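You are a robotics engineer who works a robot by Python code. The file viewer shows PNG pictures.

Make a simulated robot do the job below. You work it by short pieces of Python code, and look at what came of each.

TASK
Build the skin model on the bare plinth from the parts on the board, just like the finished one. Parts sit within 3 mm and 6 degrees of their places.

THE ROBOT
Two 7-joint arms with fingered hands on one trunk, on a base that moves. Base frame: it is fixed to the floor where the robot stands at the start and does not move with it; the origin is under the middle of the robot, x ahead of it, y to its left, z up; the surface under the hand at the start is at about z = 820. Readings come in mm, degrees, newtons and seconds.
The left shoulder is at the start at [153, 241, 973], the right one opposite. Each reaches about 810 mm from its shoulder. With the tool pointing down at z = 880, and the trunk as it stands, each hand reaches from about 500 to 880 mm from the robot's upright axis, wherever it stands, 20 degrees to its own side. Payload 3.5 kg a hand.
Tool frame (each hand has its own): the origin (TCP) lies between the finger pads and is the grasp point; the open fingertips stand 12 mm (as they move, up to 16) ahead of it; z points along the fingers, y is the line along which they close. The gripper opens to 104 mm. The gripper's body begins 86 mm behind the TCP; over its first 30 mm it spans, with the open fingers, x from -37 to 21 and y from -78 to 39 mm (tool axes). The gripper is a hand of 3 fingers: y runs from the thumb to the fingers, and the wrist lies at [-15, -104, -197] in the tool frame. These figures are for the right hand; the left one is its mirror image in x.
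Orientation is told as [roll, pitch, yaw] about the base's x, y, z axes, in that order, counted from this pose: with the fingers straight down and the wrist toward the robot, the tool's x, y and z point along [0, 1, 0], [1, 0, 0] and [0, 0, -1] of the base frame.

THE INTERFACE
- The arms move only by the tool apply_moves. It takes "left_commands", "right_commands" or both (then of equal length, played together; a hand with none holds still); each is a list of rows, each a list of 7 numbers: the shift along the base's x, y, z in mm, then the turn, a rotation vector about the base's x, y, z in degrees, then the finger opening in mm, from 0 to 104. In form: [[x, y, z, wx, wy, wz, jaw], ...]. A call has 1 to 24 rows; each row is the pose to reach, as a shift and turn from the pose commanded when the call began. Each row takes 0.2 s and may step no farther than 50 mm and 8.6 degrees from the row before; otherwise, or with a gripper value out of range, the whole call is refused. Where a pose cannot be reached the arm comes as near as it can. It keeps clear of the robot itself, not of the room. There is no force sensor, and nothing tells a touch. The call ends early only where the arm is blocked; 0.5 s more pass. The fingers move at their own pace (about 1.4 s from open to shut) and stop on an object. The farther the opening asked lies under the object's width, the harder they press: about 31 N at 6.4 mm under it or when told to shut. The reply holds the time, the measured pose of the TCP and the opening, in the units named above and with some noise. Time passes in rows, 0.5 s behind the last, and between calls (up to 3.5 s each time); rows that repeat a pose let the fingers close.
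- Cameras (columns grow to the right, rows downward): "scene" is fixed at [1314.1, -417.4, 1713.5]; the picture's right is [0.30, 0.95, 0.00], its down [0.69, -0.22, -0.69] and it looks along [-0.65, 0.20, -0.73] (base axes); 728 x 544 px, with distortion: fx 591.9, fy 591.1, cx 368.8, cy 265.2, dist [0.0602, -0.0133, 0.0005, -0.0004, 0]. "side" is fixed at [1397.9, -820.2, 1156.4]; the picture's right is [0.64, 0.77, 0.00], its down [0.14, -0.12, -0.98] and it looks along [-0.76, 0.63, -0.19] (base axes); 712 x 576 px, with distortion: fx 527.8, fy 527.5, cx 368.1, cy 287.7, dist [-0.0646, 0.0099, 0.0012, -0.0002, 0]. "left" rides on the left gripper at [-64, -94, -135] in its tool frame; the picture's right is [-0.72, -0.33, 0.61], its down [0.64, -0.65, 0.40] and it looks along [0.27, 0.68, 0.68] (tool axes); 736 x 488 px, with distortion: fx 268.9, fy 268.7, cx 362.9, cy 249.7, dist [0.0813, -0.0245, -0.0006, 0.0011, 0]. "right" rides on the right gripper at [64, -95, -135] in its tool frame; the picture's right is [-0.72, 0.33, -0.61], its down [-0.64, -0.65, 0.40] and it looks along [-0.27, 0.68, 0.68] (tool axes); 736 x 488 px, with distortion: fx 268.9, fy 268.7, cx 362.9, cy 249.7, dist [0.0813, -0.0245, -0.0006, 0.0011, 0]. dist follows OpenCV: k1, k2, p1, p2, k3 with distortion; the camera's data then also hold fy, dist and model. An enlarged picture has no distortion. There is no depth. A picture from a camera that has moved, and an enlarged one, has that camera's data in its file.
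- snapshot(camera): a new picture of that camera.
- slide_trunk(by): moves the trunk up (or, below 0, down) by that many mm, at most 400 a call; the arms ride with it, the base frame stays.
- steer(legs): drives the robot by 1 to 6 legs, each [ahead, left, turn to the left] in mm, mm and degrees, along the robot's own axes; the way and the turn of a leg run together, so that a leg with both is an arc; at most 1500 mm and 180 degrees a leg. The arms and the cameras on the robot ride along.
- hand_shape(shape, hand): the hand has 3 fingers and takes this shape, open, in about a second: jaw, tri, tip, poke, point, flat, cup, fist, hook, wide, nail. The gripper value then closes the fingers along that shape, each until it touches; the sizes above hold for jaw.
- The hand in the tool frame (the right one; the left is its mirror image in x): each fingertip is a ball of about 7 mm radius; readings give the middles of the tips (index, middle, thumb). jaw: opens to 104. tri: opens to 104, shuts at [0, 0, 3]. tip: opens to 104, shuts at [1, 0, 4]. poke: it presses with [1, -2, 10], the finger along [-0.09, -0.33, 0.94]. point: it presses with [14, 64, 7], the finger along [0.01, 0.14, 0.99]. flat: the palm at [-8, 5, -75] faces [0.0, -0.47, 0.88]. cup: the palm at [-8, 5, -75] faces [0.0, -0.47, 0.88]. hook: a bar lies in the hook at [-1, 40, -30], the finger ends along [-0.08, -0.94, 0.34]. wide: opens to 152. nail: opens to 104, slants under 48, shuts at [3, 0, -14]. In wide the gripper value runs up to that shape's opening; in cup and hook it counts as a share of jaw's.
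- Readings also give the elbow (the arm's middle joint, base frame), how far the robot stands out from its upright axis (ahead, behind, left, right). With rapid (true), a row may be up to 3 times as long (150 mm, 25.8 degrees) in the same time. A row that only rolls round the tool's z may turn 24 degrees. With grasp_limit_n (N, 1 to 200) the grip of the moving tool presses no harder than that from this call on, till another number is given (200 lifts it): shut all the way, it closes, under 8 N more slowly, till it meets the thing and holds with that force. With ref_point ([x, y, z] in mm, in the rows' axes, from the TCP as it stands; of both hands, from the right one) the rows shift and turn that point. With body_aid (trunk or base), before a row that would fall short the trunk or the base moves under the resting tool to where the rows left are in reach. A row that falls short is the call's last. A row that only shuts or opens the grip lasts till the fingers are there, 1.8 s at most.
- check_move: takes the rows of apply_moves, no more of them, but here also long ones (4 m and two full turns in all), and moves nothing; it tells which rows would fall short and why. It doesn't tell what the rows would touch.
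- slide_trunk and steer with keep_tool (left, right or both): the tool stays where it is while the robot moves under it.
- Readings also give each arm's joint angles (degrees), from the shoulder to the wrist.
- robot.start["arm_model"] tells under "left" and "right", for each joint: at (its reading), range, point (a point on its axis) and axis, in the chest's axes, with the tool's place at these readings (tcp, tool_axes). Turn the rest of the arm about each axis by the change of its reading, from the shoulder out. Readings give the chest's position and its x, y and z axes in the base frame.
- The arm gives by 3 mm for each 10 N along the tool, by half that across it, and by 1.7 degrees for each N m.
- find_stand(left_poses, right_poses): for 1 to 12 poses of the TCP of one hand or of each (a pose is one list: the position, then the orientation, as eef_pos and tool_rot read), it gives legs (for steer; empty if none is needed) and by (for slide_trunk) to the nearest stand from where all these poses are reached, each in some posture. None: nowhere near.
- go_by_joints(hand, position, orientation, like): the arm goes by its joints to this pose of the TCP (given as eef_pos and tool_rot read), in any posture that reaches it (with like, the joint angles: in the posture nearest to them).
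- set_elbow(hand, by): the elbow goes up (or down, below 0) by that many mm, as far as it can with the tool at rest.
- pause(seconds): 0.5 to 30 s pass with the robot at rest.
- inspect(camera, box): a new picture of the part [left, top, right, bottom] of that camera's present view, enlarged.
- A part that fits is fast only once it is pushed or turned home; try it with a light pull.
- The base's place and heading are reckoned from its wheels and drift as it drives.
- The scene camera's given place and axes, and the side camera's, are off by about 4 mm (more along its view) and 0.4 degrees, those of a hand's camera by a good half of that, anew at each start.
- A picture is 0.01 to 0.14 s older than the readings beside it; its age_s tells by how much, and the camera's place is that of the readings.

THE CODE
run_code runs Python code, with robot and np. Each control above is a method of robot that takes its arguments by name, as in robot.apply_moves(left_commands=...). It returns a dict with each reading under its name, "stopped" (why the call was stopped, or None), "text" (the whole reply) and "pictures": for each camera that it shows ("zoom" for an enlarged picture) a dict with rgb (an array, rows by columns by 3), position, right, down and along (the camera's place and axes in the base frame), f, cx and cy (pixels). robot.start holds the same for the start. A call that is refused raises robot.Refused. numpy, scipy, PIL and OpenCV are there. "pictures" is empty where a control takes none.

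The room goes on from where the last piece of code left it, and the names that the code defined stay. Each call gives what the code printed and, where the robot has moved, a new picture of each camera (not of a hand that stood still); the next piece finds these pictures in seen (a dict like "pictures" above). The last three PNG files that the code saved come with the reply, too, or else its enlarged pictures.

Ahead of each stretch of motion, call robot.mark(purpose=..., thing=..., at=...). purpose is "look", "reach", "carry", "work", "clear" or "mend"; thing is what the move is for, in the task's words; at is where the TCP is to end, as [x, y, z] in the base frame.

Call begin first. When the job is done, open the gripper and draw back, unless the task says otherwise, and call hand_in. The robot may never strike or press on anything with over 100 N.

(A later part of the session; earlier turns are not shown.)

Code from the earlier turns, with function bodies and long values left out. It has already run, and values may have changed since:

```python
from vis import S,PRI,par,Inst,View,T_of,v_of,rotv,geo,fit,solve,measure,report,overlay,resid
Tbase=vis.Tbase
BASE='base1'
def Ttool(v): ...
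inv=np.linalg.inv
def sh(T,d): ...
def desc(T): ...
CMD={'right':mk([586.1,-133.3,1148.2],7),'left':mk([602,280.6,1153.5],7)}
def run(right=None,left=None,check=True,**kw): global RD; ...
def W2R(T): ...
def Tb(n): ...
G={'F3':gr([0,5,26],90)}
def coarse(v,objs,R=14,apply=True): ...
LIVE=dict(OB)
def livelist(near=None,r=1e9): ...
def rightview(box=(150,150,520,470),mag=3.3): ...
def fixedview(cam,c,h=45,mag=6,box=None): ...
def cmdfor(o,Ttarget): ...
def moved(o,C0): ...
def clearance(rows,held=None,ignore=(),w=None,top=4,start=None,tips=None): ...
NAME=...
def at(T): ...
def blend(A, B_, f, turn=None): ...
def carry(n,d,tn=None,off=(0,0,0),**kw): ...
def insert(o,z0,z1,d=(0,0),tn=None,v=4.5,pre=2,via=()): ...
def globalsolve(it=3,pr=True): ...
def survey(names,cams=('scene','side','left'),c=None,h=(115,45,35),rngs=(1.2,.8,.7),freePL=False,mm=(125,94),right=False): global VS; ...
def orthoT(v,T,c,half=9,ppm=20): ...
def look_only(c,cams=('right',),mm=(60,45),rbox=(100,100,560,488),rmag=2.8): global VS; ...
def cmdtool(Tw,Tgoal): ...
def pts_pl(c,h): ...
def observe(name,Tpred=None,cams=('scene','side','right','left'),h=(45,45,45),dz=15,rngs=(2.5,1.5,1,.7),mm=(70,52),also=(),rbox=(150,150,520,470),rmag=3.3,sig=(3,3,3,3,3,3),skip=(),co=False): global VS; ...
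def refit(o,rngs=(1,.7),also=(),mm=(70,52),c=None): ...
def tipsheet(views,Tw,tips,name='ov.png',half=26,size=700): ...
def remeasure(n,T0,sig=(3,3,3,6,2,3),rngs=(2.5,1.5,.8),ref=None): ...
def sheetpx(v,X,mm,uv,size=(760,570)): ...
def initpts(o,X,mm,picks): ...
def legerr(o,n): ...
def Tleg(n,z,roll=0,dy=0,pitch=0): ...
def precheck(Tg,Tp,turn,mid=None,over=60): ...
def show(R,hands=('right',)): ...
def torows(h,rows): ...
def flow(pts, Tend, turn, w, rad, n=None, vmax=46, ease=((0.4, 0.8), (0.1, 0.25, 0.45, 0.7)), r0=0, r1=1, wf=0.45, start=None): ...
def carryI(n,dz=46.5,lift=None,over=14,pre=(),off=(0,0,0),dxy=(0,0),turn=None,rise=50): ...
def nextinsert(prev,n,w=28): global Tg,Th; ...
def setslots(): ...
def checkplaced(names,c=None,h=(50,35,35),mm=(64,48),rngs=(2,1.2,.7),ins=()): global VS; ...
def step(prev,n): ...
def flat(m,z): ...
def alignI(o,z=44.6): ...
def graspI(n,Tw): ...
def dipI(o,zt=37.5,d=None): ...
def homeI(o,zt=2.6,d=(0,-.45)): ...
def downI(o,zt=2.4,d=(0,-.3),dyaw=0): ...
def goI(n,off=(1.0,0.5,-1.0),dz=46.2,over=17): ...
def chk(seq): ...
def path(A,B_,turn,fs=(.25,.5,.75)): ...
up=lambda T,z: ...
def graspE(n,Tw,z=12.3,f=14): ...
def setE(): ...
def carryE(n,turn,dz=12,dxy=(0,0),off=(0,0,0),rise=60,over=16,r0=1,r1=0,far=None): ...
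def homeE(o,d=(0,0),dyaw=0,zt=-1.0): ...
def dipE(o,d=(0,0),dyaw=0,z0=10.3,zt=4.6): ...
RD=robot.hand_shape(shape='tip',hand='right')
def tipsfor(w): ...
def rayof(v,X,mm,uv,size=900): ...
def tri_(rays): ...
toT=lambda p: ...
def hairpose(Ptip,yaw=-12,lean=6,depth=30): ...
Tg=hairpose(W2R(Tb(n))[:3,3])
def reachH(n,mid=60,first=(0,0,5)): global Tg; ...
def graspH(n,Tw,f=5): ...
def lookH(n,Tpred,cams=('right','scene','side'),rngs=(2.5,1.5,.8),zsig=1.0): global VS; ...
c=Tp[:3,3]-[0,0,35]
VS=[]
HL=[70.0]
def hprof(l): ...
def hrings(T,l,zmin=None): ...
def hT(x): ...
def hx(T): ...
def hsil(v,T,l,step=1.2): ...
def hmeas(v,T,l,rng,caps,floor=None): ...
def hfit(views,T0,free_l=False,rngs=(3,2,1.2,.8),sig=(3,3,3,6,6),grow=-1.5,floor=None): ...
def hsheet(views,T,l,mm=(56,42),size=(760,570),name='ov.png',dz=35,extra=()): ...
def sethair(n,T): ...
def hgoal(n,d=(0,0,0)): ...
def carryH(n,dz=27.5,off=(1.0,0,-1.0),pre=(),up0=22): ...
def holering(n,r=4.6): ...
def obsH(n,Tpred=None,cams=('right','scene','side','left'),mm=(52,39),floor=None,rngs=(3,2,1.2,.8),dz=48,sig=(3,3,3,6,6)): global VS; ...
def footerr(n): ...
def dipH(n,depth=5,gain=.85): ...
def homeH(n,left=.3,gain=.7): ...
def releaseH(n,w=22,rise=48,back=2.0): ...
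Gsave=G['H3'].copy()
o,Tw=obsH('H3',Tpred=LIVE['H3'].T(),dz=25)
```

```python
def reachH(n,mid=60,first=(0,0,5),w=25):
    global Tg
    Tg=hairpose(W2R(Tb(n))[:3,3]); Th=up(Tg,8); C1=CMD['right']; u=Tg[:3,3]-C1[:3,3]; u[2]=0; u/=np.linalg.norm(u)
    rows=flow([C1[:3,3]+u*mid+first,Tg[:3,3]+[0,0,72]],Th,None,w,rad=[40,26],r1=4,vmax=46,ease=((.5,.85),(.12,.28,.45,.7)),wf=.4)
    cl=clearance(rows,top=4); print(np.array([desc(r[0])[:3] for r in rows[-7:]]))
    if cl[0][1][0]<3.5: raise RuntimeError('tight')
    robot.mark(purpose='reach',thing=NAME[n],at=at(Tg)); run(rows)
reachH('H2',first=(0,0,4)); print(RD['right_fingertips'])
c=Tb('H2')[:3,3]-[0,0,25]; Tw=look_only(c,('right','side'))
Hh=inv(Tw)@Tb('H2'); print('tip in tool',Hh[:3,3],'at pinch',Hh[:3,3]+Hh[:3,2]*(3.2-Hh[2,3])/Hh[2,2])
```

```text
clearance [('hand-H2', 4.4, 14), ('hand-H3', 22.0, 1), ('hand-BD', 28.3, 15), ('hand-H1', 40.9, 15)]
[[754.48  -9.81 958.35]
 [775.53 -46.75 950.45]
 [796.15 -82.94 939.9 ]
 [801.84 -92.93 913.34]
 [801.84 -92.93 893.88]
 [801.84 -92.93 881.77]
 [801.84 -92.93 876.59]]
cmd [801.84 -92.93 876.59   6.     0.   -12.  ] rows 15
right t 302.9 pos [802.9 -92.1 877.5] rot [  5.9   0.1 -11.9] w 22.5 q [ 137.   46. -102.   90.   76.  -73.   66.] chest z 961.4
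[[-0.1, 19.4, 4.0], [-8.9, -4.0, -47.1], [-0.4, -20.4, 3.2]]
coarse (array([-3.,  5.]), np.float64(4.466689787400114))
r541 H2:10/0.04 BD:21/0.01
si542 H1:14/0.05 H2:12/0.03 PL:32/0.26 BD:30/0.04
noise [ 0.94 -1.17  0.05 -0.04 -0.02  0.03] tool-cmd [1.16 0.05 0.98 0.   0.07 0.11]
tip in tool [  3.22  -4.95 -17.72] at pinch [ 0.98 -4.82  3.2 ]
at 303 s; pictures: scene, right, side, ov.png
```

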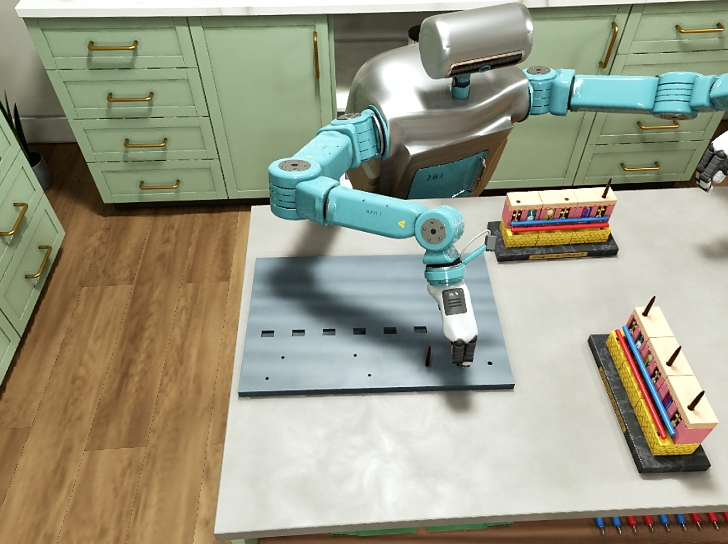

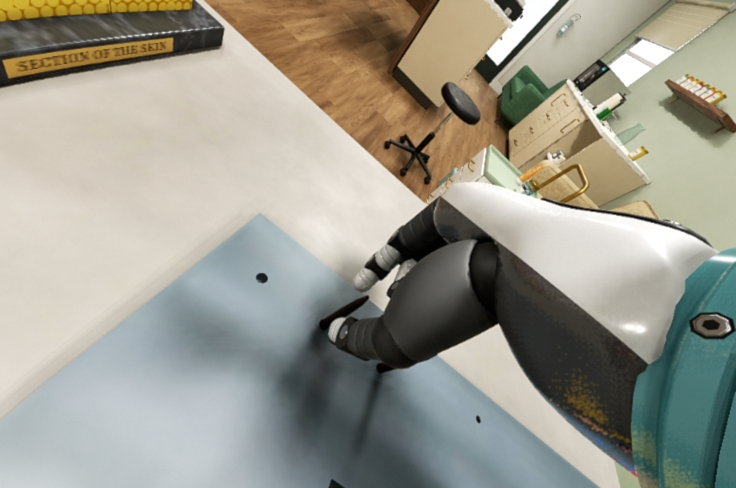

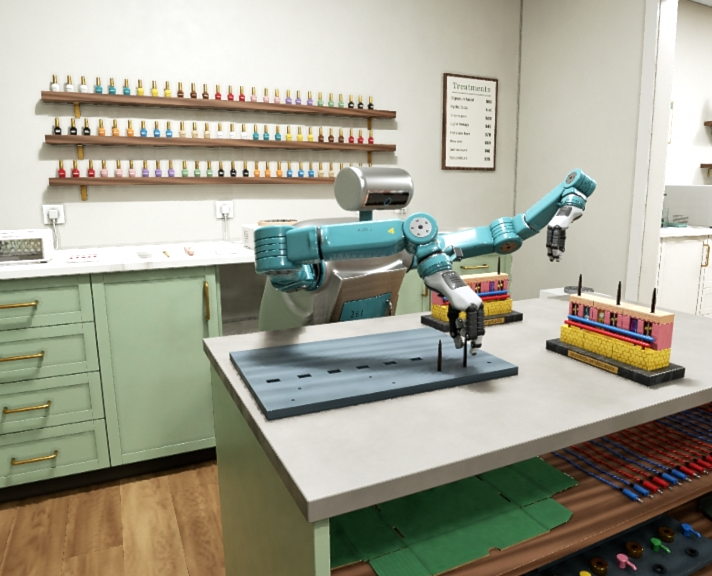

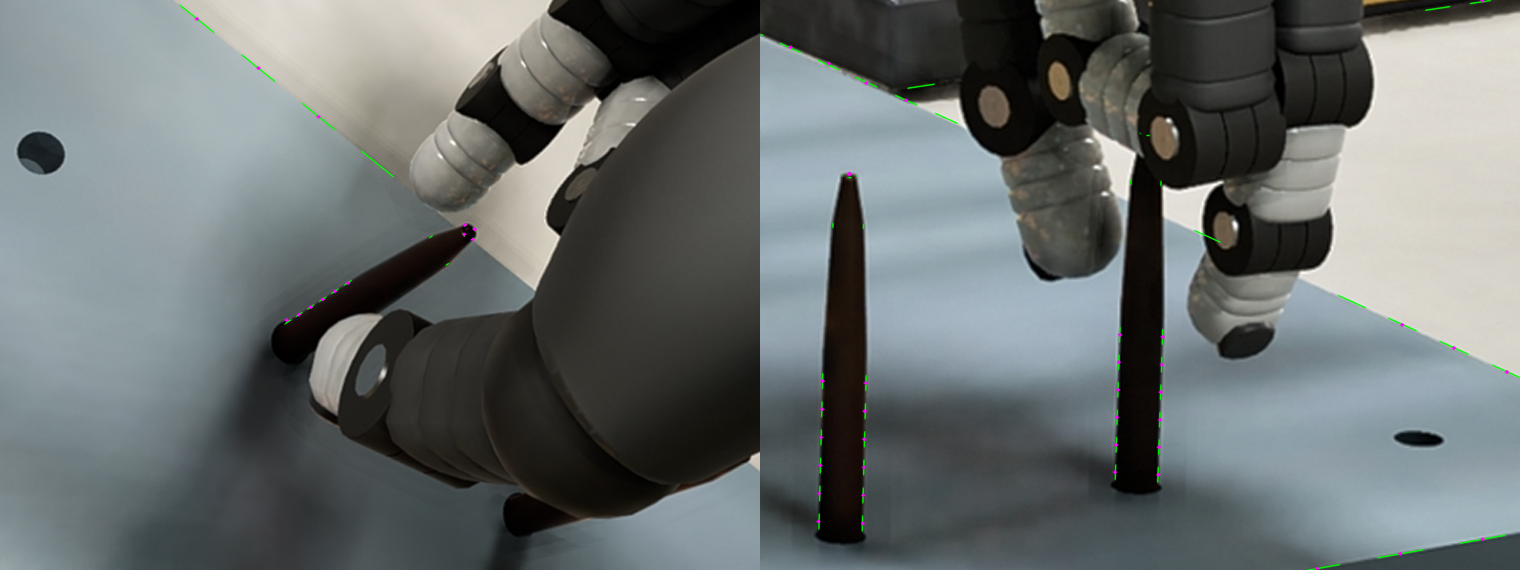

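```python
graspH('H2',Tw)
def obsB(n,Tpred,cams=('right','scene','side'),floor=None,held=False):
    global VS
    c=Tpred[:3,3]-[0,0,35]; sethair(n,Tpred); VS=[]
    for cam in cams:
        if cam=='right':
            v=rightview((100,100,560,488),2.8); v.insts=[x for x in livelist(c,260) if x.name!=n]; coarse(v,v.insts,R=10)
        else: v=fixedview(cam,c,h=55); v.insts=[x for x in v.insts if x.name!=n]
        VS.append(v)
    fit(VS,[v.loc[1] for v in VS],(2,1.2,.7)); report(VS); Tw=Ttool(VS[0])
    Th,l=hfit(VS,Tpred,floor=floor,sig=(3,3,1,6,6)); o=sethair(n,Th); Hh=inv(Tw)@Th; G[n]=inv(Hh)
    print('vs board pose',Th[:3,3]-Tb(n)[:3,3],'tip in tool',Hh[:3,3],'axis',Hh[:3,2],'at pinch',Hh[:3,3]+Hh[:3,2]*(4-Hh[2,3])/Hh[2,2],'tool-cmd',desc(W2R(Tw))-desc(CMD['right']))
    hsheet(VS,Th,l); return o,Tw
T0=np.eye(4); T0[:3,3]=Tb('H2')[:3,3]; o,Tw=obsB('H2',T0,floor=838.5)
```

```text
cmd [801.03 -92.97 867.6    6.    -0.07 -12.11] rows 4
right t 305.3 pos [801.9 -92.1 868.6] rot [  5.9   0.1 -11.9] w 0.2 q [ 136.   47. -102.   90.   75.  -72.   67.] chest z 961.4
[[1.0, 6.0, 5.9], [-8.8, -3.8, -51.8], [0.0, -11.0, 3.3]]
r544 BD:21/0.02
sc545 H1:16/0.12 BD:25/0.01
si546 H1:14/0.04 PL:28/0.27 BD:32/0.05
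hair pts [35, 0, 33] med res mm 0.12 x [800.52 -88.03 899.    -2.66   0.82  70.  ] sd [1.07 0.86 1.42 0.81 1.01 0.01]
vs board pose [1.31 3.13 3.38] tip in tool [  7.55  -4.26 -29.83] axis [ 0.15  0.   -0.99] at pinch [ 2.32 -4.37  4.  ] tool-cmd [ 1.97  0.38  0.86 -0.01  0.14  0.2 ]
at 305 s; pictures: scene, right, side, ov.png
```

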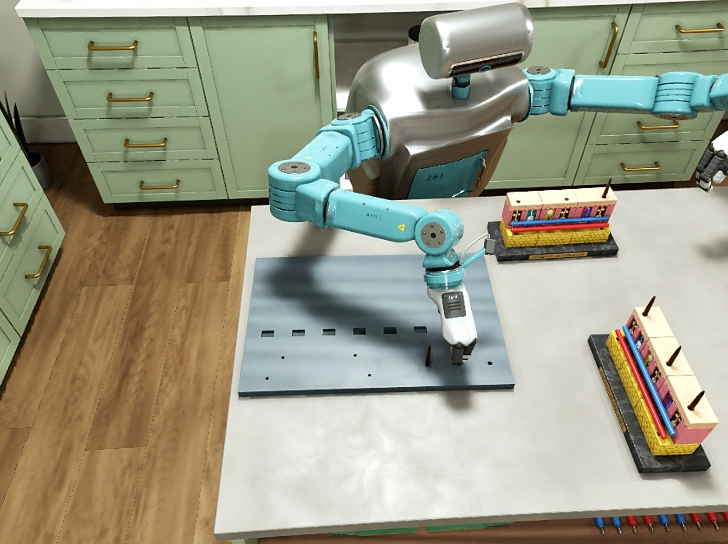

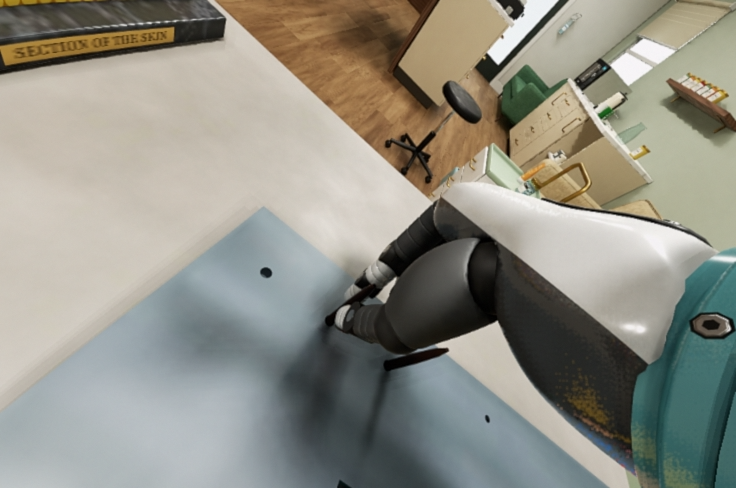

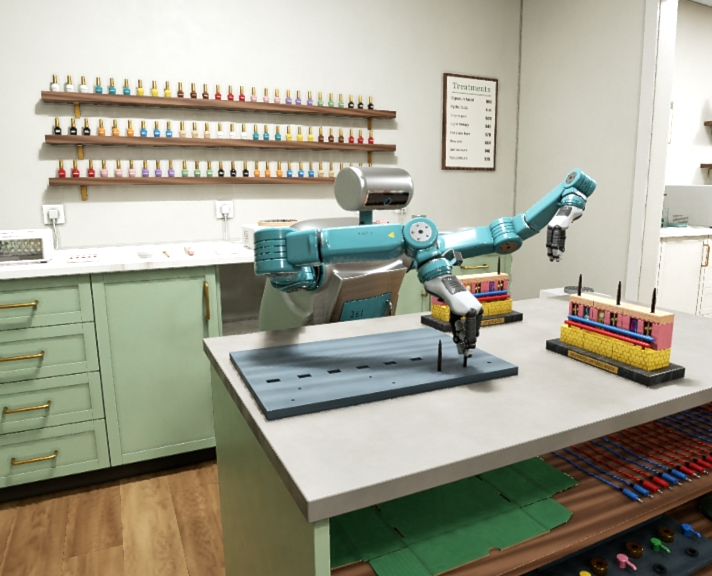

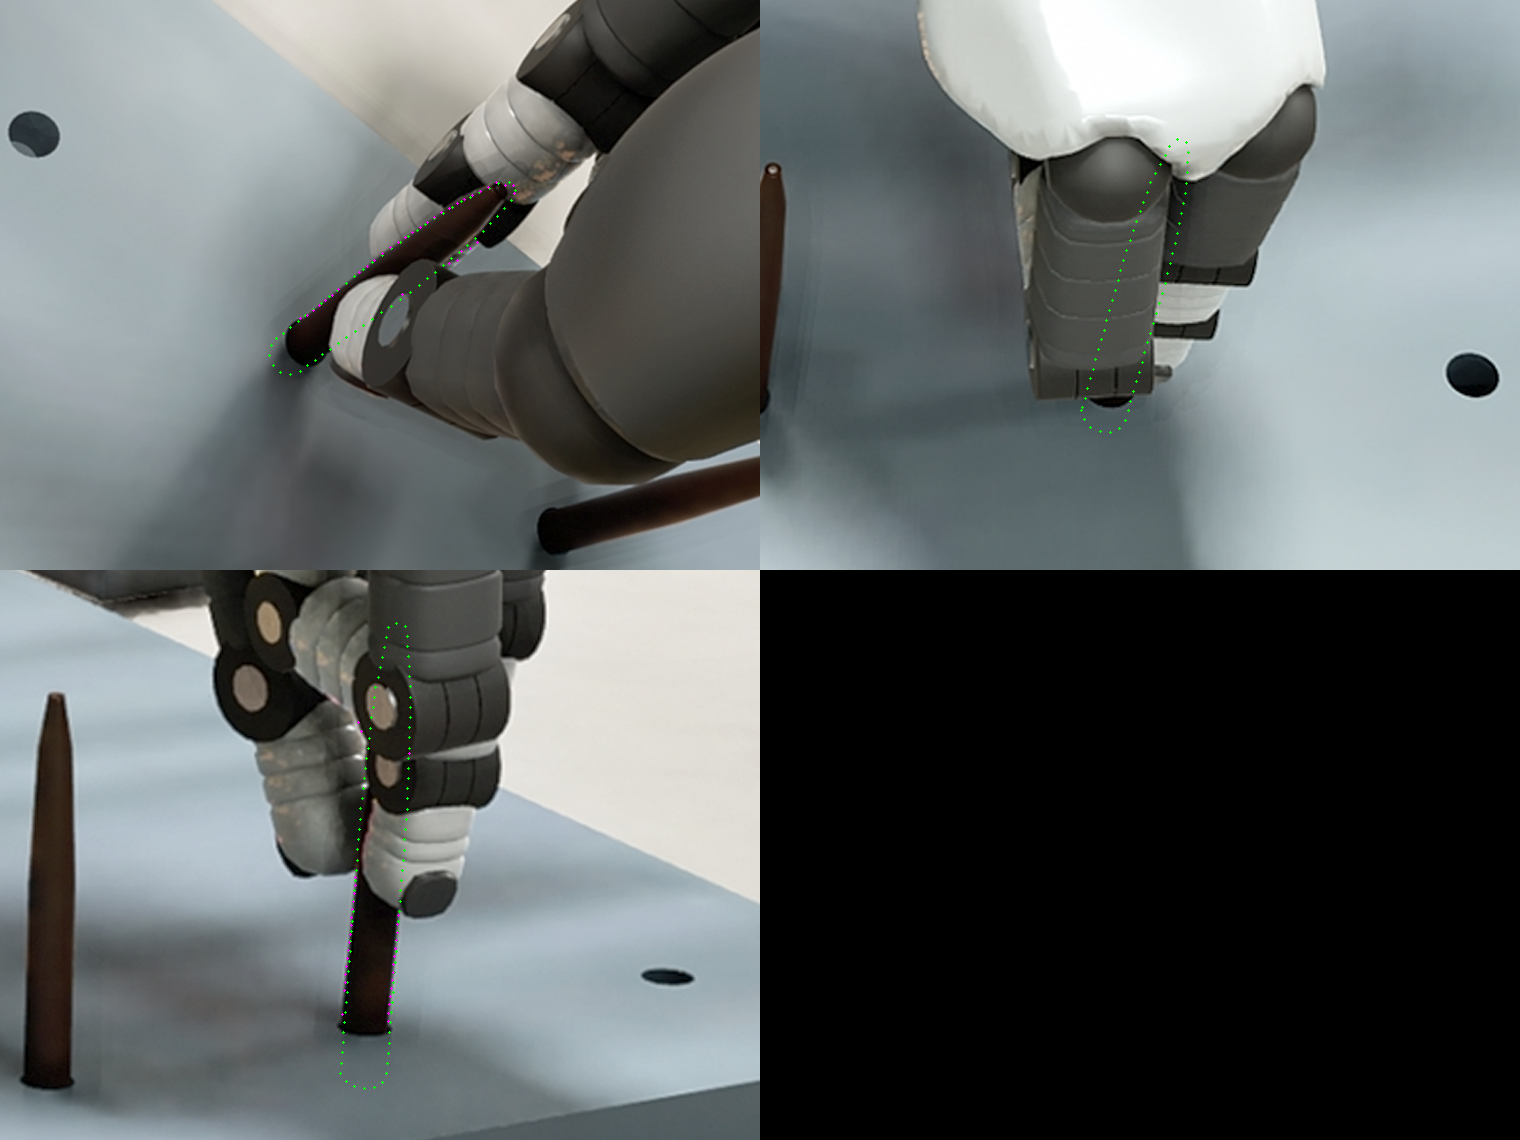

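```python
G['H2']=G['H3']*0+Gsave
def liftrows(d=(0,0)):
    C=CMD['right']; d=np.r_[d,0]
    return [(sh(C,d*a+[0,0,z]),0) for a,z in((.6,1.2),(1,4.5),(1,10),(1,18))]
pre=liftrows((-.4,-.8))
rows,cl=carryH('H2',dz=28.5,off=(2.2,.3,.3),pre=pre,up0=30); print(np.array([desc(r[0]) for r in rows])); print(robot.check_move(right_commands=torows('right',rows))['text'])
```

```text
clearance [('part-BD', -9.5, 2), ('part-E2', 6.9, 18), ('part-Ib', 15.0, 18), ('hand-BD', 17.5, 1), ('part-E3', 20.4, 18), ('part-Iy', 22.6, 18)]
[[ 800.79  -93.45  868.8     6.     -0.07  -12.11]
 [ 800.63  -93.77  872.1     6.     -0.07  -12.11]
 [ 800.63  -93.77  877.6     6.     -0.07  -12.11]
 [ 800.63  -93.77  885.6     6.     -0.07  -12.11]
 [ 799.33  -92.    898.47    6.     -0.07  -12.11]
 [ 791.29  -81.13  917.64    6.     -0.07  -12.11]
 [ 771.96  -54.98  929.87    6.     -0.04  -12.11]
 [ 747.31  -21.64  943.25    6.      0.01  -12.11]
 [ 722.66   11.7   956.63    6.01    0.06  -12.11]
 [ 698.02   45.04  970.01    6.01    0.11  -12.11]
 [ 673.37   78.38  983.39    6.01    0.17  -12.11]
 [ 648.5   112.02  995.52    6.02    0.22  -12.11]
 [ 623.02  146.49 1003.13    6.02    0.27  -12.11]
 [ 597.17  181.46 1004.68    6.02    0.32  -12.11]
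 [ 577.77  207.7  1002.91    6.02    0.37  -12.11]
 [ 566.24  223.3  1000.9     6.03    0.4   -12.11]
 [ 563.44  227.09  993.07    6.03    0.4   -12.11]
 [ 563.4   227.14  989.59    6.03    0.4   -12.11]]
every row is in reach
right fingertips at the last pose, as now bent (base frame): [[570.0, 227.0, 984.0], [558.0, 213.0, 1040.0], [553.0, 229.0, 986.0]]
at 305 s; pictures: scene, side
```

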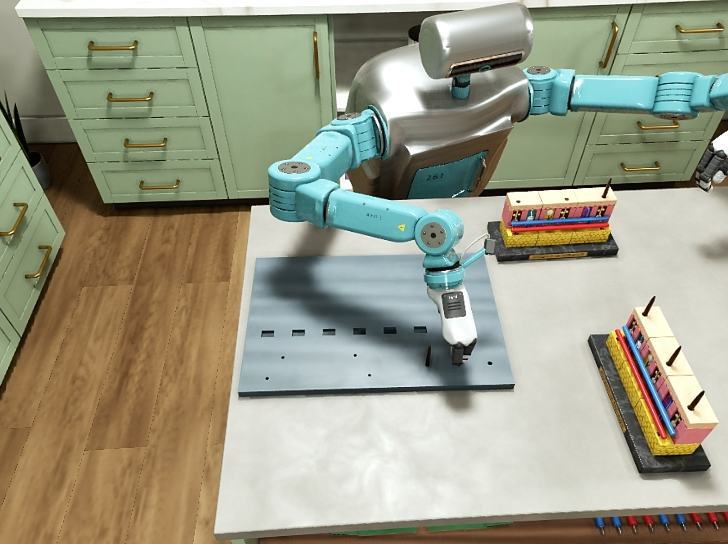

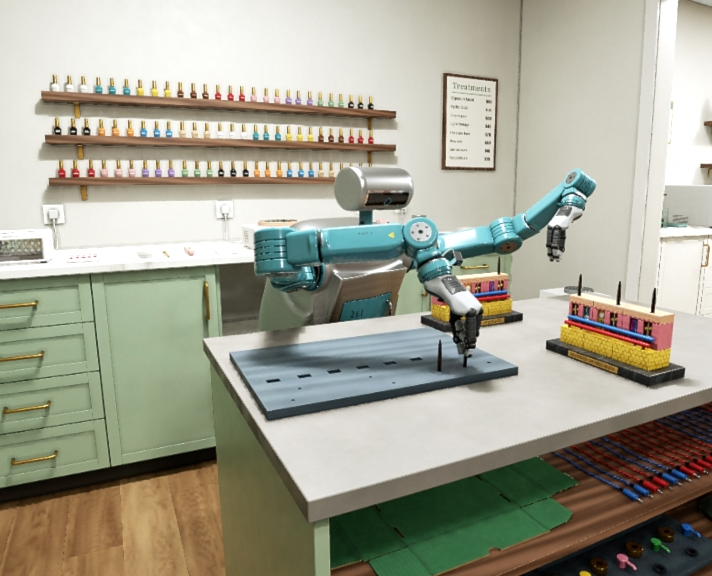

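```python
def Gfrom(a,p=(2.2,-4.6,4),d=30.5):
    a=np.array(a,float); a/=np.linalg.norm(a); Tw_=Tbase(BASE)@CMD['right']; A=Tw_[:3,:3]@a; T=np.eye(4); T[:3,2]=A; T[:3,3]=(Tw_@np.r_[np.array(p)+a*d,1])[:3]; return inv(hT(hx(T)))@Tw_
G['H2']=Gfrom((.133,-.008,-.99))
rows,cl=carryH('H2',dz=28,off=(2.2,.3,.3),pre=pre,up0=30)
robot.mark(purpose='carry',thing=NAME['H2'],at=at(W2R(hgoal('H2')@G['H2'])))
run(rows); print(RD['right_fingertips']); o,Tw=obsH('H2')
```

```text
clearance [('part-BD', -9.1, 2), ('part-E2', 6.4, 18), ('part-Ib', 14.5, 18), ('hand-BD', 17.5, 1), ('part-E3', 20.1, 18), ('part-Iy', 22.3, 18)]
cmd [563.2  227.   988.61   7.64   0.48 -12.11] rows 18
right t 309.3 pos [564.5 227.4 988. ] rot [  7.6   0.9 -12.1] w 0.8 q [156.   0. -89.  90.  96. -97. 110.] chest z 961.2
[[2.1, 6.2, 4.2], [-9.1, -4.0, -52.9], [0.8, -11.0, 3.3]]
r549 F1:16/0.08 F2:13/0.08 F3:20/0.19 D1:22/0.08 D2:16/0.09 D3:22/0.04 E1:36/0.03 E2:26/0.08 E3:36/0.08 H3:12/0.16 PL:33/0.04 BD:7/0.03
sc550 F1:11/0.04 F2:8/0.56 F3:14/0.21 D1:15/0.14 D2:17/0.09 D3:17/0.07 E1:33/0.05 E2:34/0.05 E3:35/0.04 H3:10/0.06 Vb:52/0.10 Vr:50/0.03
si551 F1:30/0.25 F2:11/0.50 F3:30/0.22 D1:45/0.11 D2:22/0.05 D3:22/0.09 E1:44/0.10 E2:29/0.14 E3:32/0.11 H3:8/0.04 Vb:51/0.26 Vr:52/0.12 PL:7/0.12
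l552 F1:14/0.08 F2:11/0.16 F3:9/0.25 D1:22/0.11 D2:16/0.22 D3:29/0.11 E1:34/0.07 E2:31/0.10 E3:41/0.09 H3:12/0.08 Vr:2/0.25 PL:9/0.16 BD:35/0.08
hair pts [63, 37, 80, 118] med res mm 0.08 x [ 564.75  231.17 1015.6     0.96    3.37   70.  ] sd [0.05 0.09 0.08 0.11 0.07 0.01]
H2 tip err [ 1.11 -2.06 27.78] foot vs hole top [1.35 2.22 4.92] tilt [-0.2  -3.52]
tip in tool [  6.93  -1.56 -26.81] axis [ 0.13  0.05 -0.99] at pinch [ 2.97 -3.08  4.  ] tool-cmd [ 0.99  1.02 -0.56 -0.09  0.24 -0.02]
at 309 s; pictures: scene, right, side, ov.png
```

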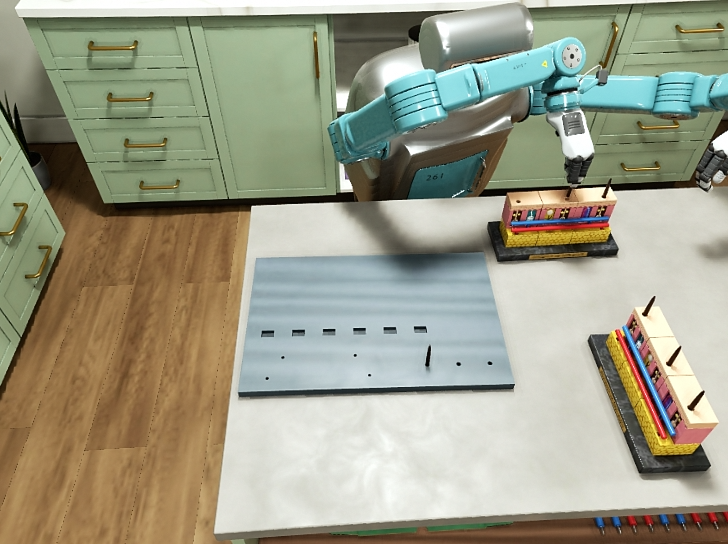

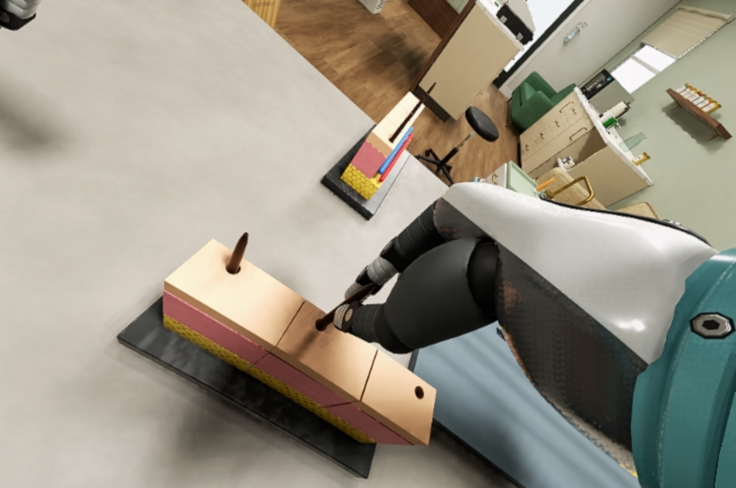

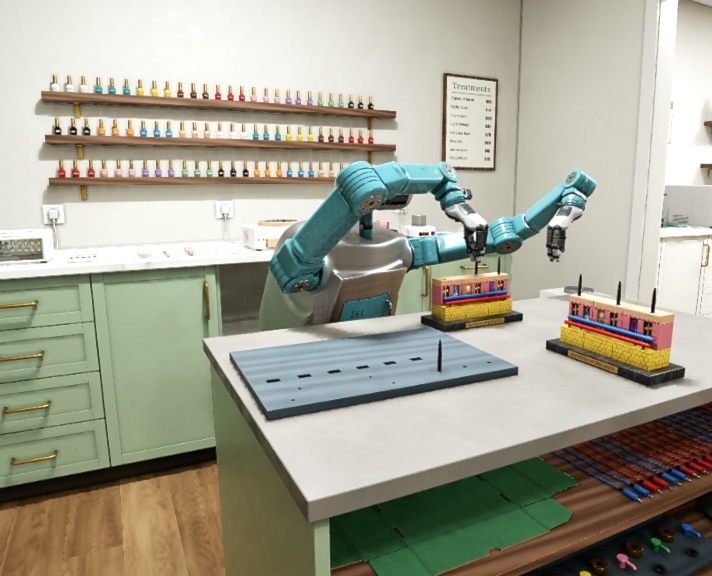

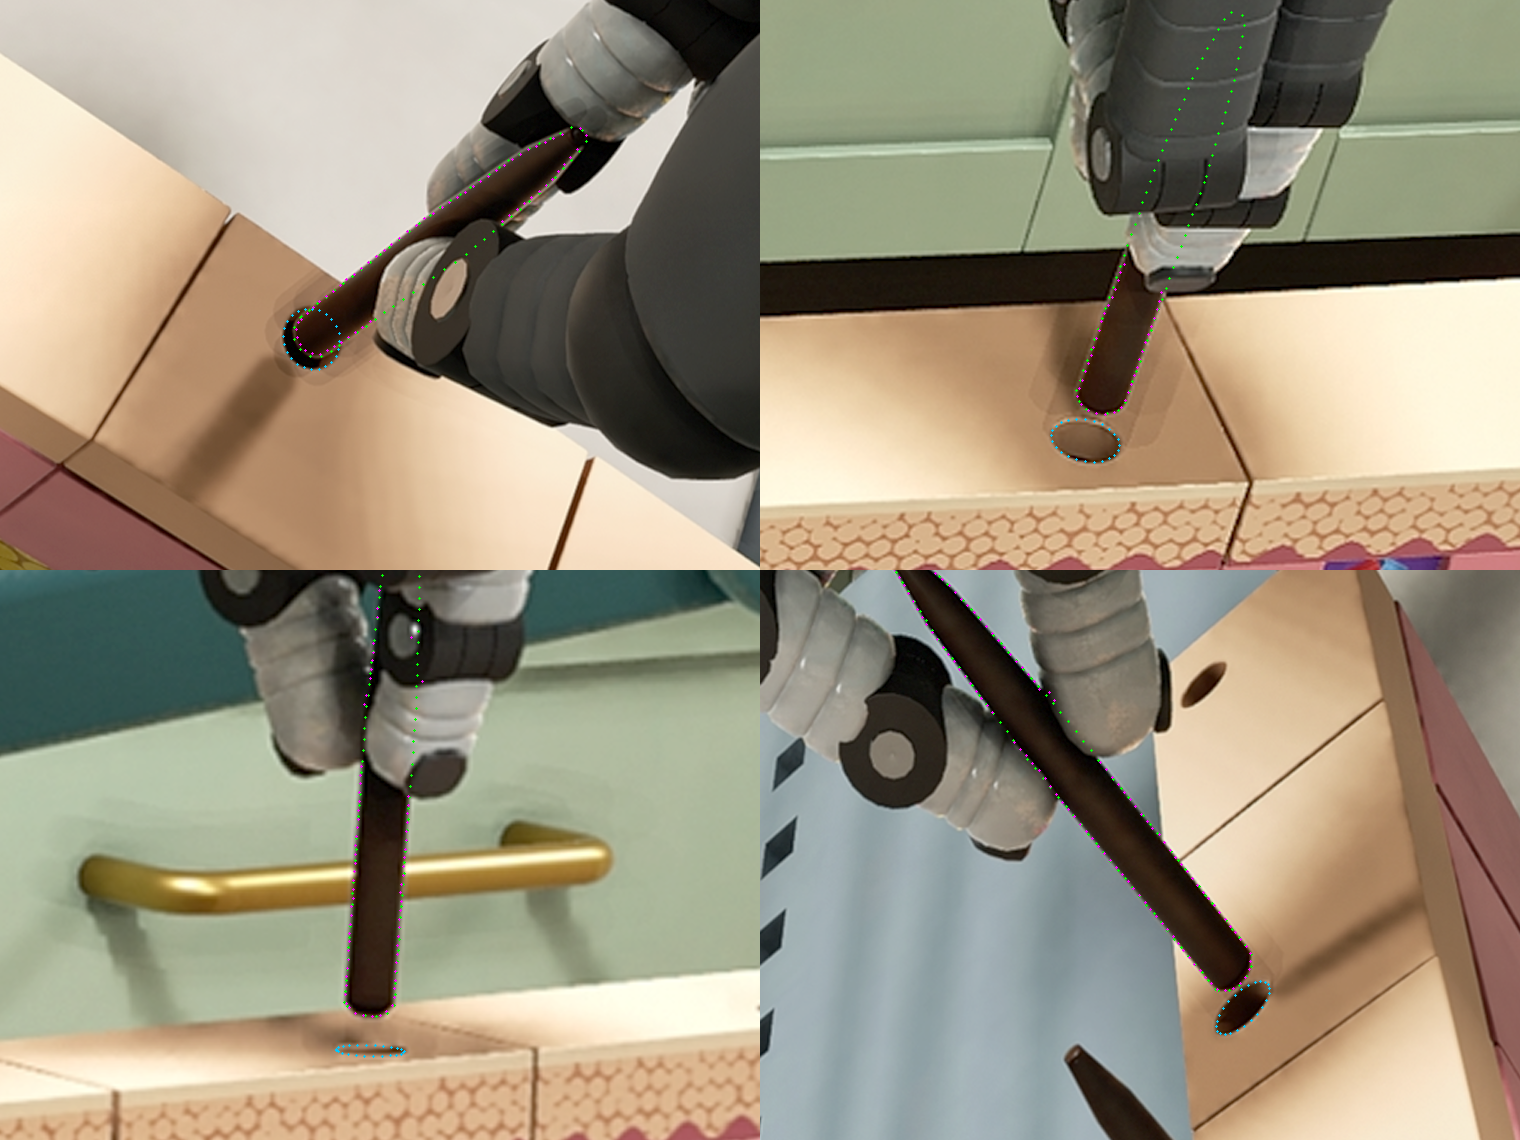

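```python
def dipH(n,depth=5,gain=.85,rg=.95):
    o=LIVE[n]; Th=o.T(); e=footerr(n); h=e[2]; x=hx(Th); R=hT(np.r_[0,0,0,x[3:]*(1-rg)])[:3,:3]; keep=np.clip((1-gain)*e[:2],-.4,.4)
    def goal(z):
        T=np.eye(4); T[:3,:3]=R; T[:3,3]=hgoal(n,(0,0,-47))[:3,3]+np.r_[keep,z]+R[:,2]*HL[0]; return cmdfor(o,T)
    C=CMD['right']; A=goal(h*.55)
    run([(blend(C,A,.55),0),(A,0),(goal(.8),0),(goal(-depth*.45),0),(goal(-depth),0)]); print(RD['right_fingertips'])
dipH('H2'); o,Tw=obsH('H2')
```

```text
cmd [562.4  226.14 978.91   7.42  -2.85 -12.1 ] rows 5
right t 310.8 pos [563.4 226.6 978.2] rot [  7.3  -3.  -12.1] w 0.8 q [157.  -0. -90.  94.  94. -96. 113.] chest z 961.2
[[2.1, 6.2, 4.2], [-9.1, -4.0, -52.9], [0.8, -11.0, 3.3]]
r555 F1:16/0.07 F2:13/0.10 F3:20/0.18 D1:22/0.20 D2:16/0.06 D3:22/0.05 E1:36/0.03 E2:26/0.10 E3:37/0.09 H3:12/0.16 PL:25/0.05 BD:4/0.03
sc556 F1:12/0.14 F2:8/0.54 F3:15/0.20 D1:15/0.17 D2:17/0.08 D3:17/0.06 E1:36/0.05 E2:31/0.04 E3:35/0.02 H3:10/0.05 Vb:52/0.10 Vr:50/0.03 PL:1/0.01
si557 F1:41/0.30 F2:16/0.42 F3:30/0.25 D1:44/0.13 D2:22/0.06 D3:22/0.11 E1:44/0.06 E2:29/0.14 E3:32/0.12 H3:8/0.04 Vb:51/0.24 Vr:52/0.11 PL:10/0.06
l558 F1:14/0.07 F2:11/0.16 F3:14/0.23 D1:22/0.09 D2:16/0.20 D3:31/0.18 E1:20/0.06 E2:28/0.09 E3:41/0.09 H3:12/0.10 Vb:1/0.22 Vr:2/0.26 PL:14/0.16 BD:26/0.08
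hair pts [53, 27, 68, 101] med res mm 0.07 x [ 563.85  230.12 1005.21    0.37    0.26   70.  ] sd [0.05 0.09 0.14 0.13 0.08 0.01]
H2 tip err [-0.11 -1.42 17.39] foot vs hole top [ 0.26 -1.   -5.6 ] tilt [-0.31 -0.36]
tip in tool [  6.7   -1.36 -26.4 ] axis [ 0.12  0.06 -0.99] at pinch [ 2.99 -3.11  4.  ] tool-cmd [ 2.39  0.55 -0.67 -0.17 -0.09  0.01]
at 311 s; pictures: scene, right, side, ov.png
```

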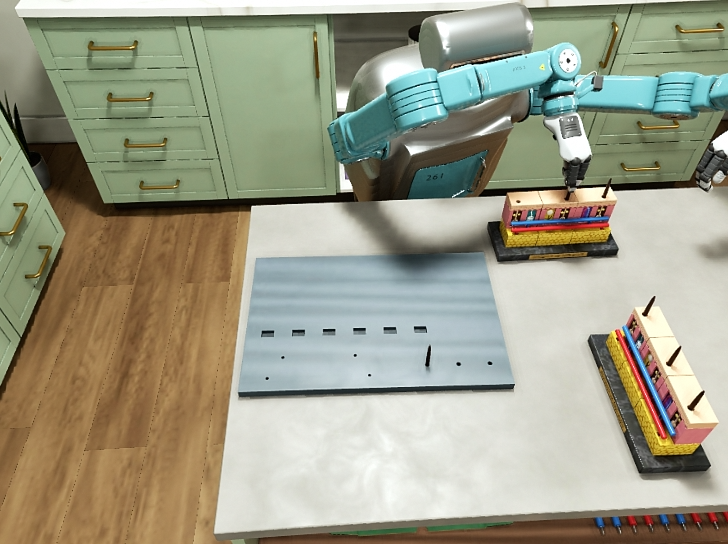

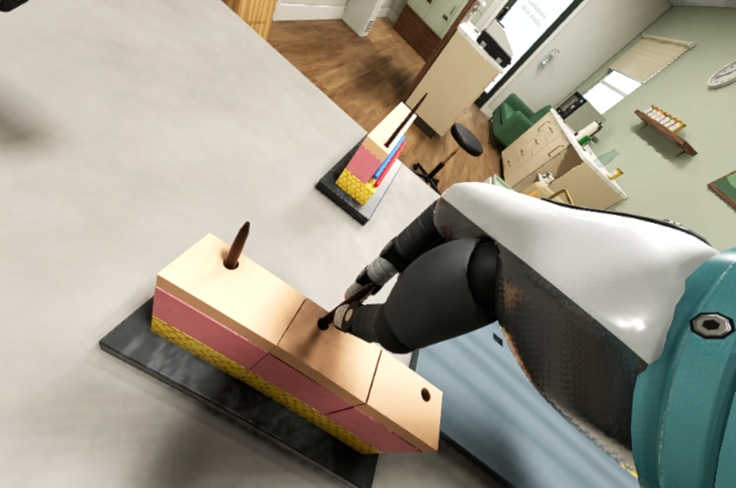

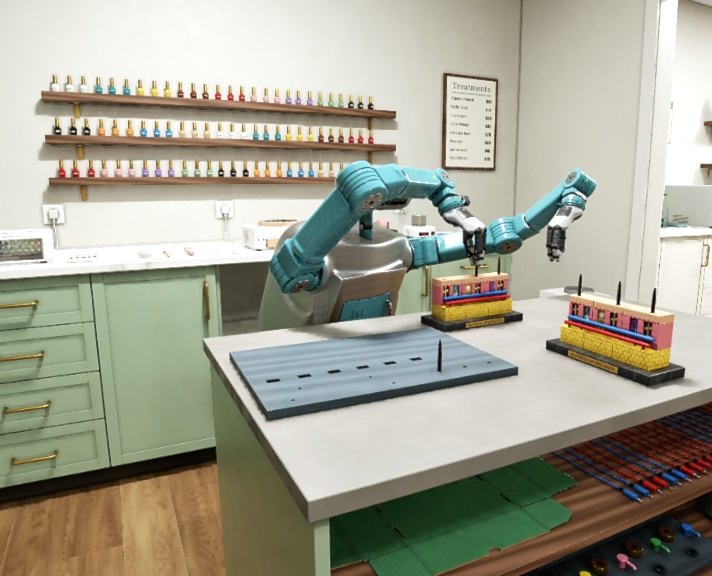

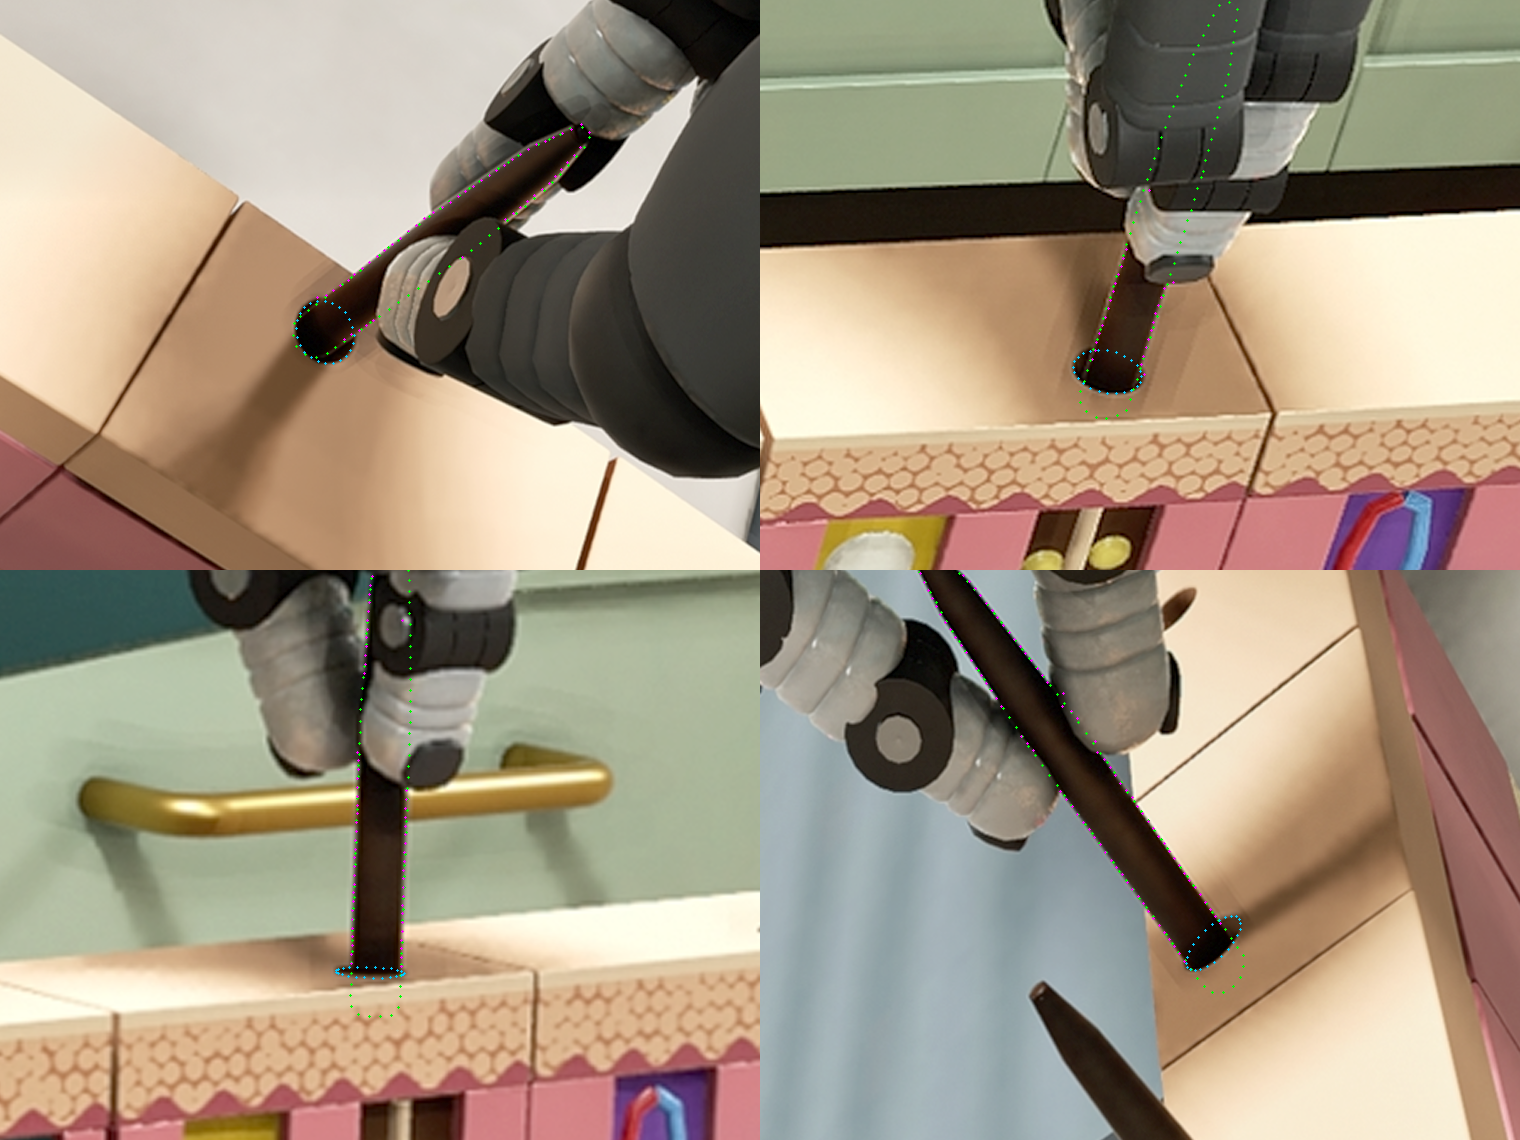

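```python
homeH('H2',left=-.5,gain=.8); o,Tw=obsH('H2',dz=35)
```

```text
cmd [561.58 226.1  961.02   7.42  -2.85 -12.1 ] rows 6
right t 312.2 pos [561.8 226.3 959.9] rot [  7.3  -3.  -12. ] w 0.8 q [155.  -0. -91.  96.  92. -95. 116.] chest z 961.2
[[2.1, 6.2, 4.2], [-9.1, -4.0, -52.9], [0.8, -11.0, 3.3]]
r561 F1:17/0.06 F2:13/0.08 F3:20/0.17 D1:21/0.03 D2:16/0.05 D3:22/0.04 E1:36/0.05 E2:22/0.12 E3:37/0.09 H3:12/0.18 PL:26/0.07 BD:4/0.01
sc562 F1:22/0.12 F2:16/0.29 F3:24/0.16 D1:23/0.19 D2:17/0.08 D3:17/0.06 E1:43/0.05 E2:26/0.06 E3:34/0.03 H3:10/0.05 Vb:52/0.10 Vr:50/0.04 PL:3/0.01
si563 F1:46/0.31 F2:16/0.41 F3:30/0.25 D1:44/0.14 D2:22/0.08 D3:22/0.09 E1:44/0.07 E2:29/0.20 E3:30/0.12 H3:8/0.03 Vb:51/0.26 Vr:52/0.12 PL:25/0.22 BD:1/0.81
l564 F1:14/0.06 F2:11/0.13 F3:22/0.19 D1:22/0.08 D2:16/0.25 D3:36/0.06 E1:24/0.09 E2:26/0.09 E3:41/0.10 H3:12/0.10 Vb:1/0.19 Vr:4/0.22 PL:26/0.12 BD:9/0.02
hair pts [42, 2, 39, 69] med res mm 0.07 x [562.86 229.67 987.28   0.98   0.12  70.  ] sd [0.06 0.11 0.15 0.25 0.14 0.01]
H2 tip err [-0.77 -0.54 -0.53] foot vs hole top [  0.37  -0.13 -23.52] tilt [-0.94 -0.36]
tip in tool [  6.36  -1.31 -26.65] axis [ 0.11  0.06 -0.99] at pinch [ 2.99 -3.06  4.  ] tool-cmd [ 2.24  0.48 -0.91 -0.22 -0.06  0.03]
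at 312 s; pictures: scene, right, side, ov.png
```

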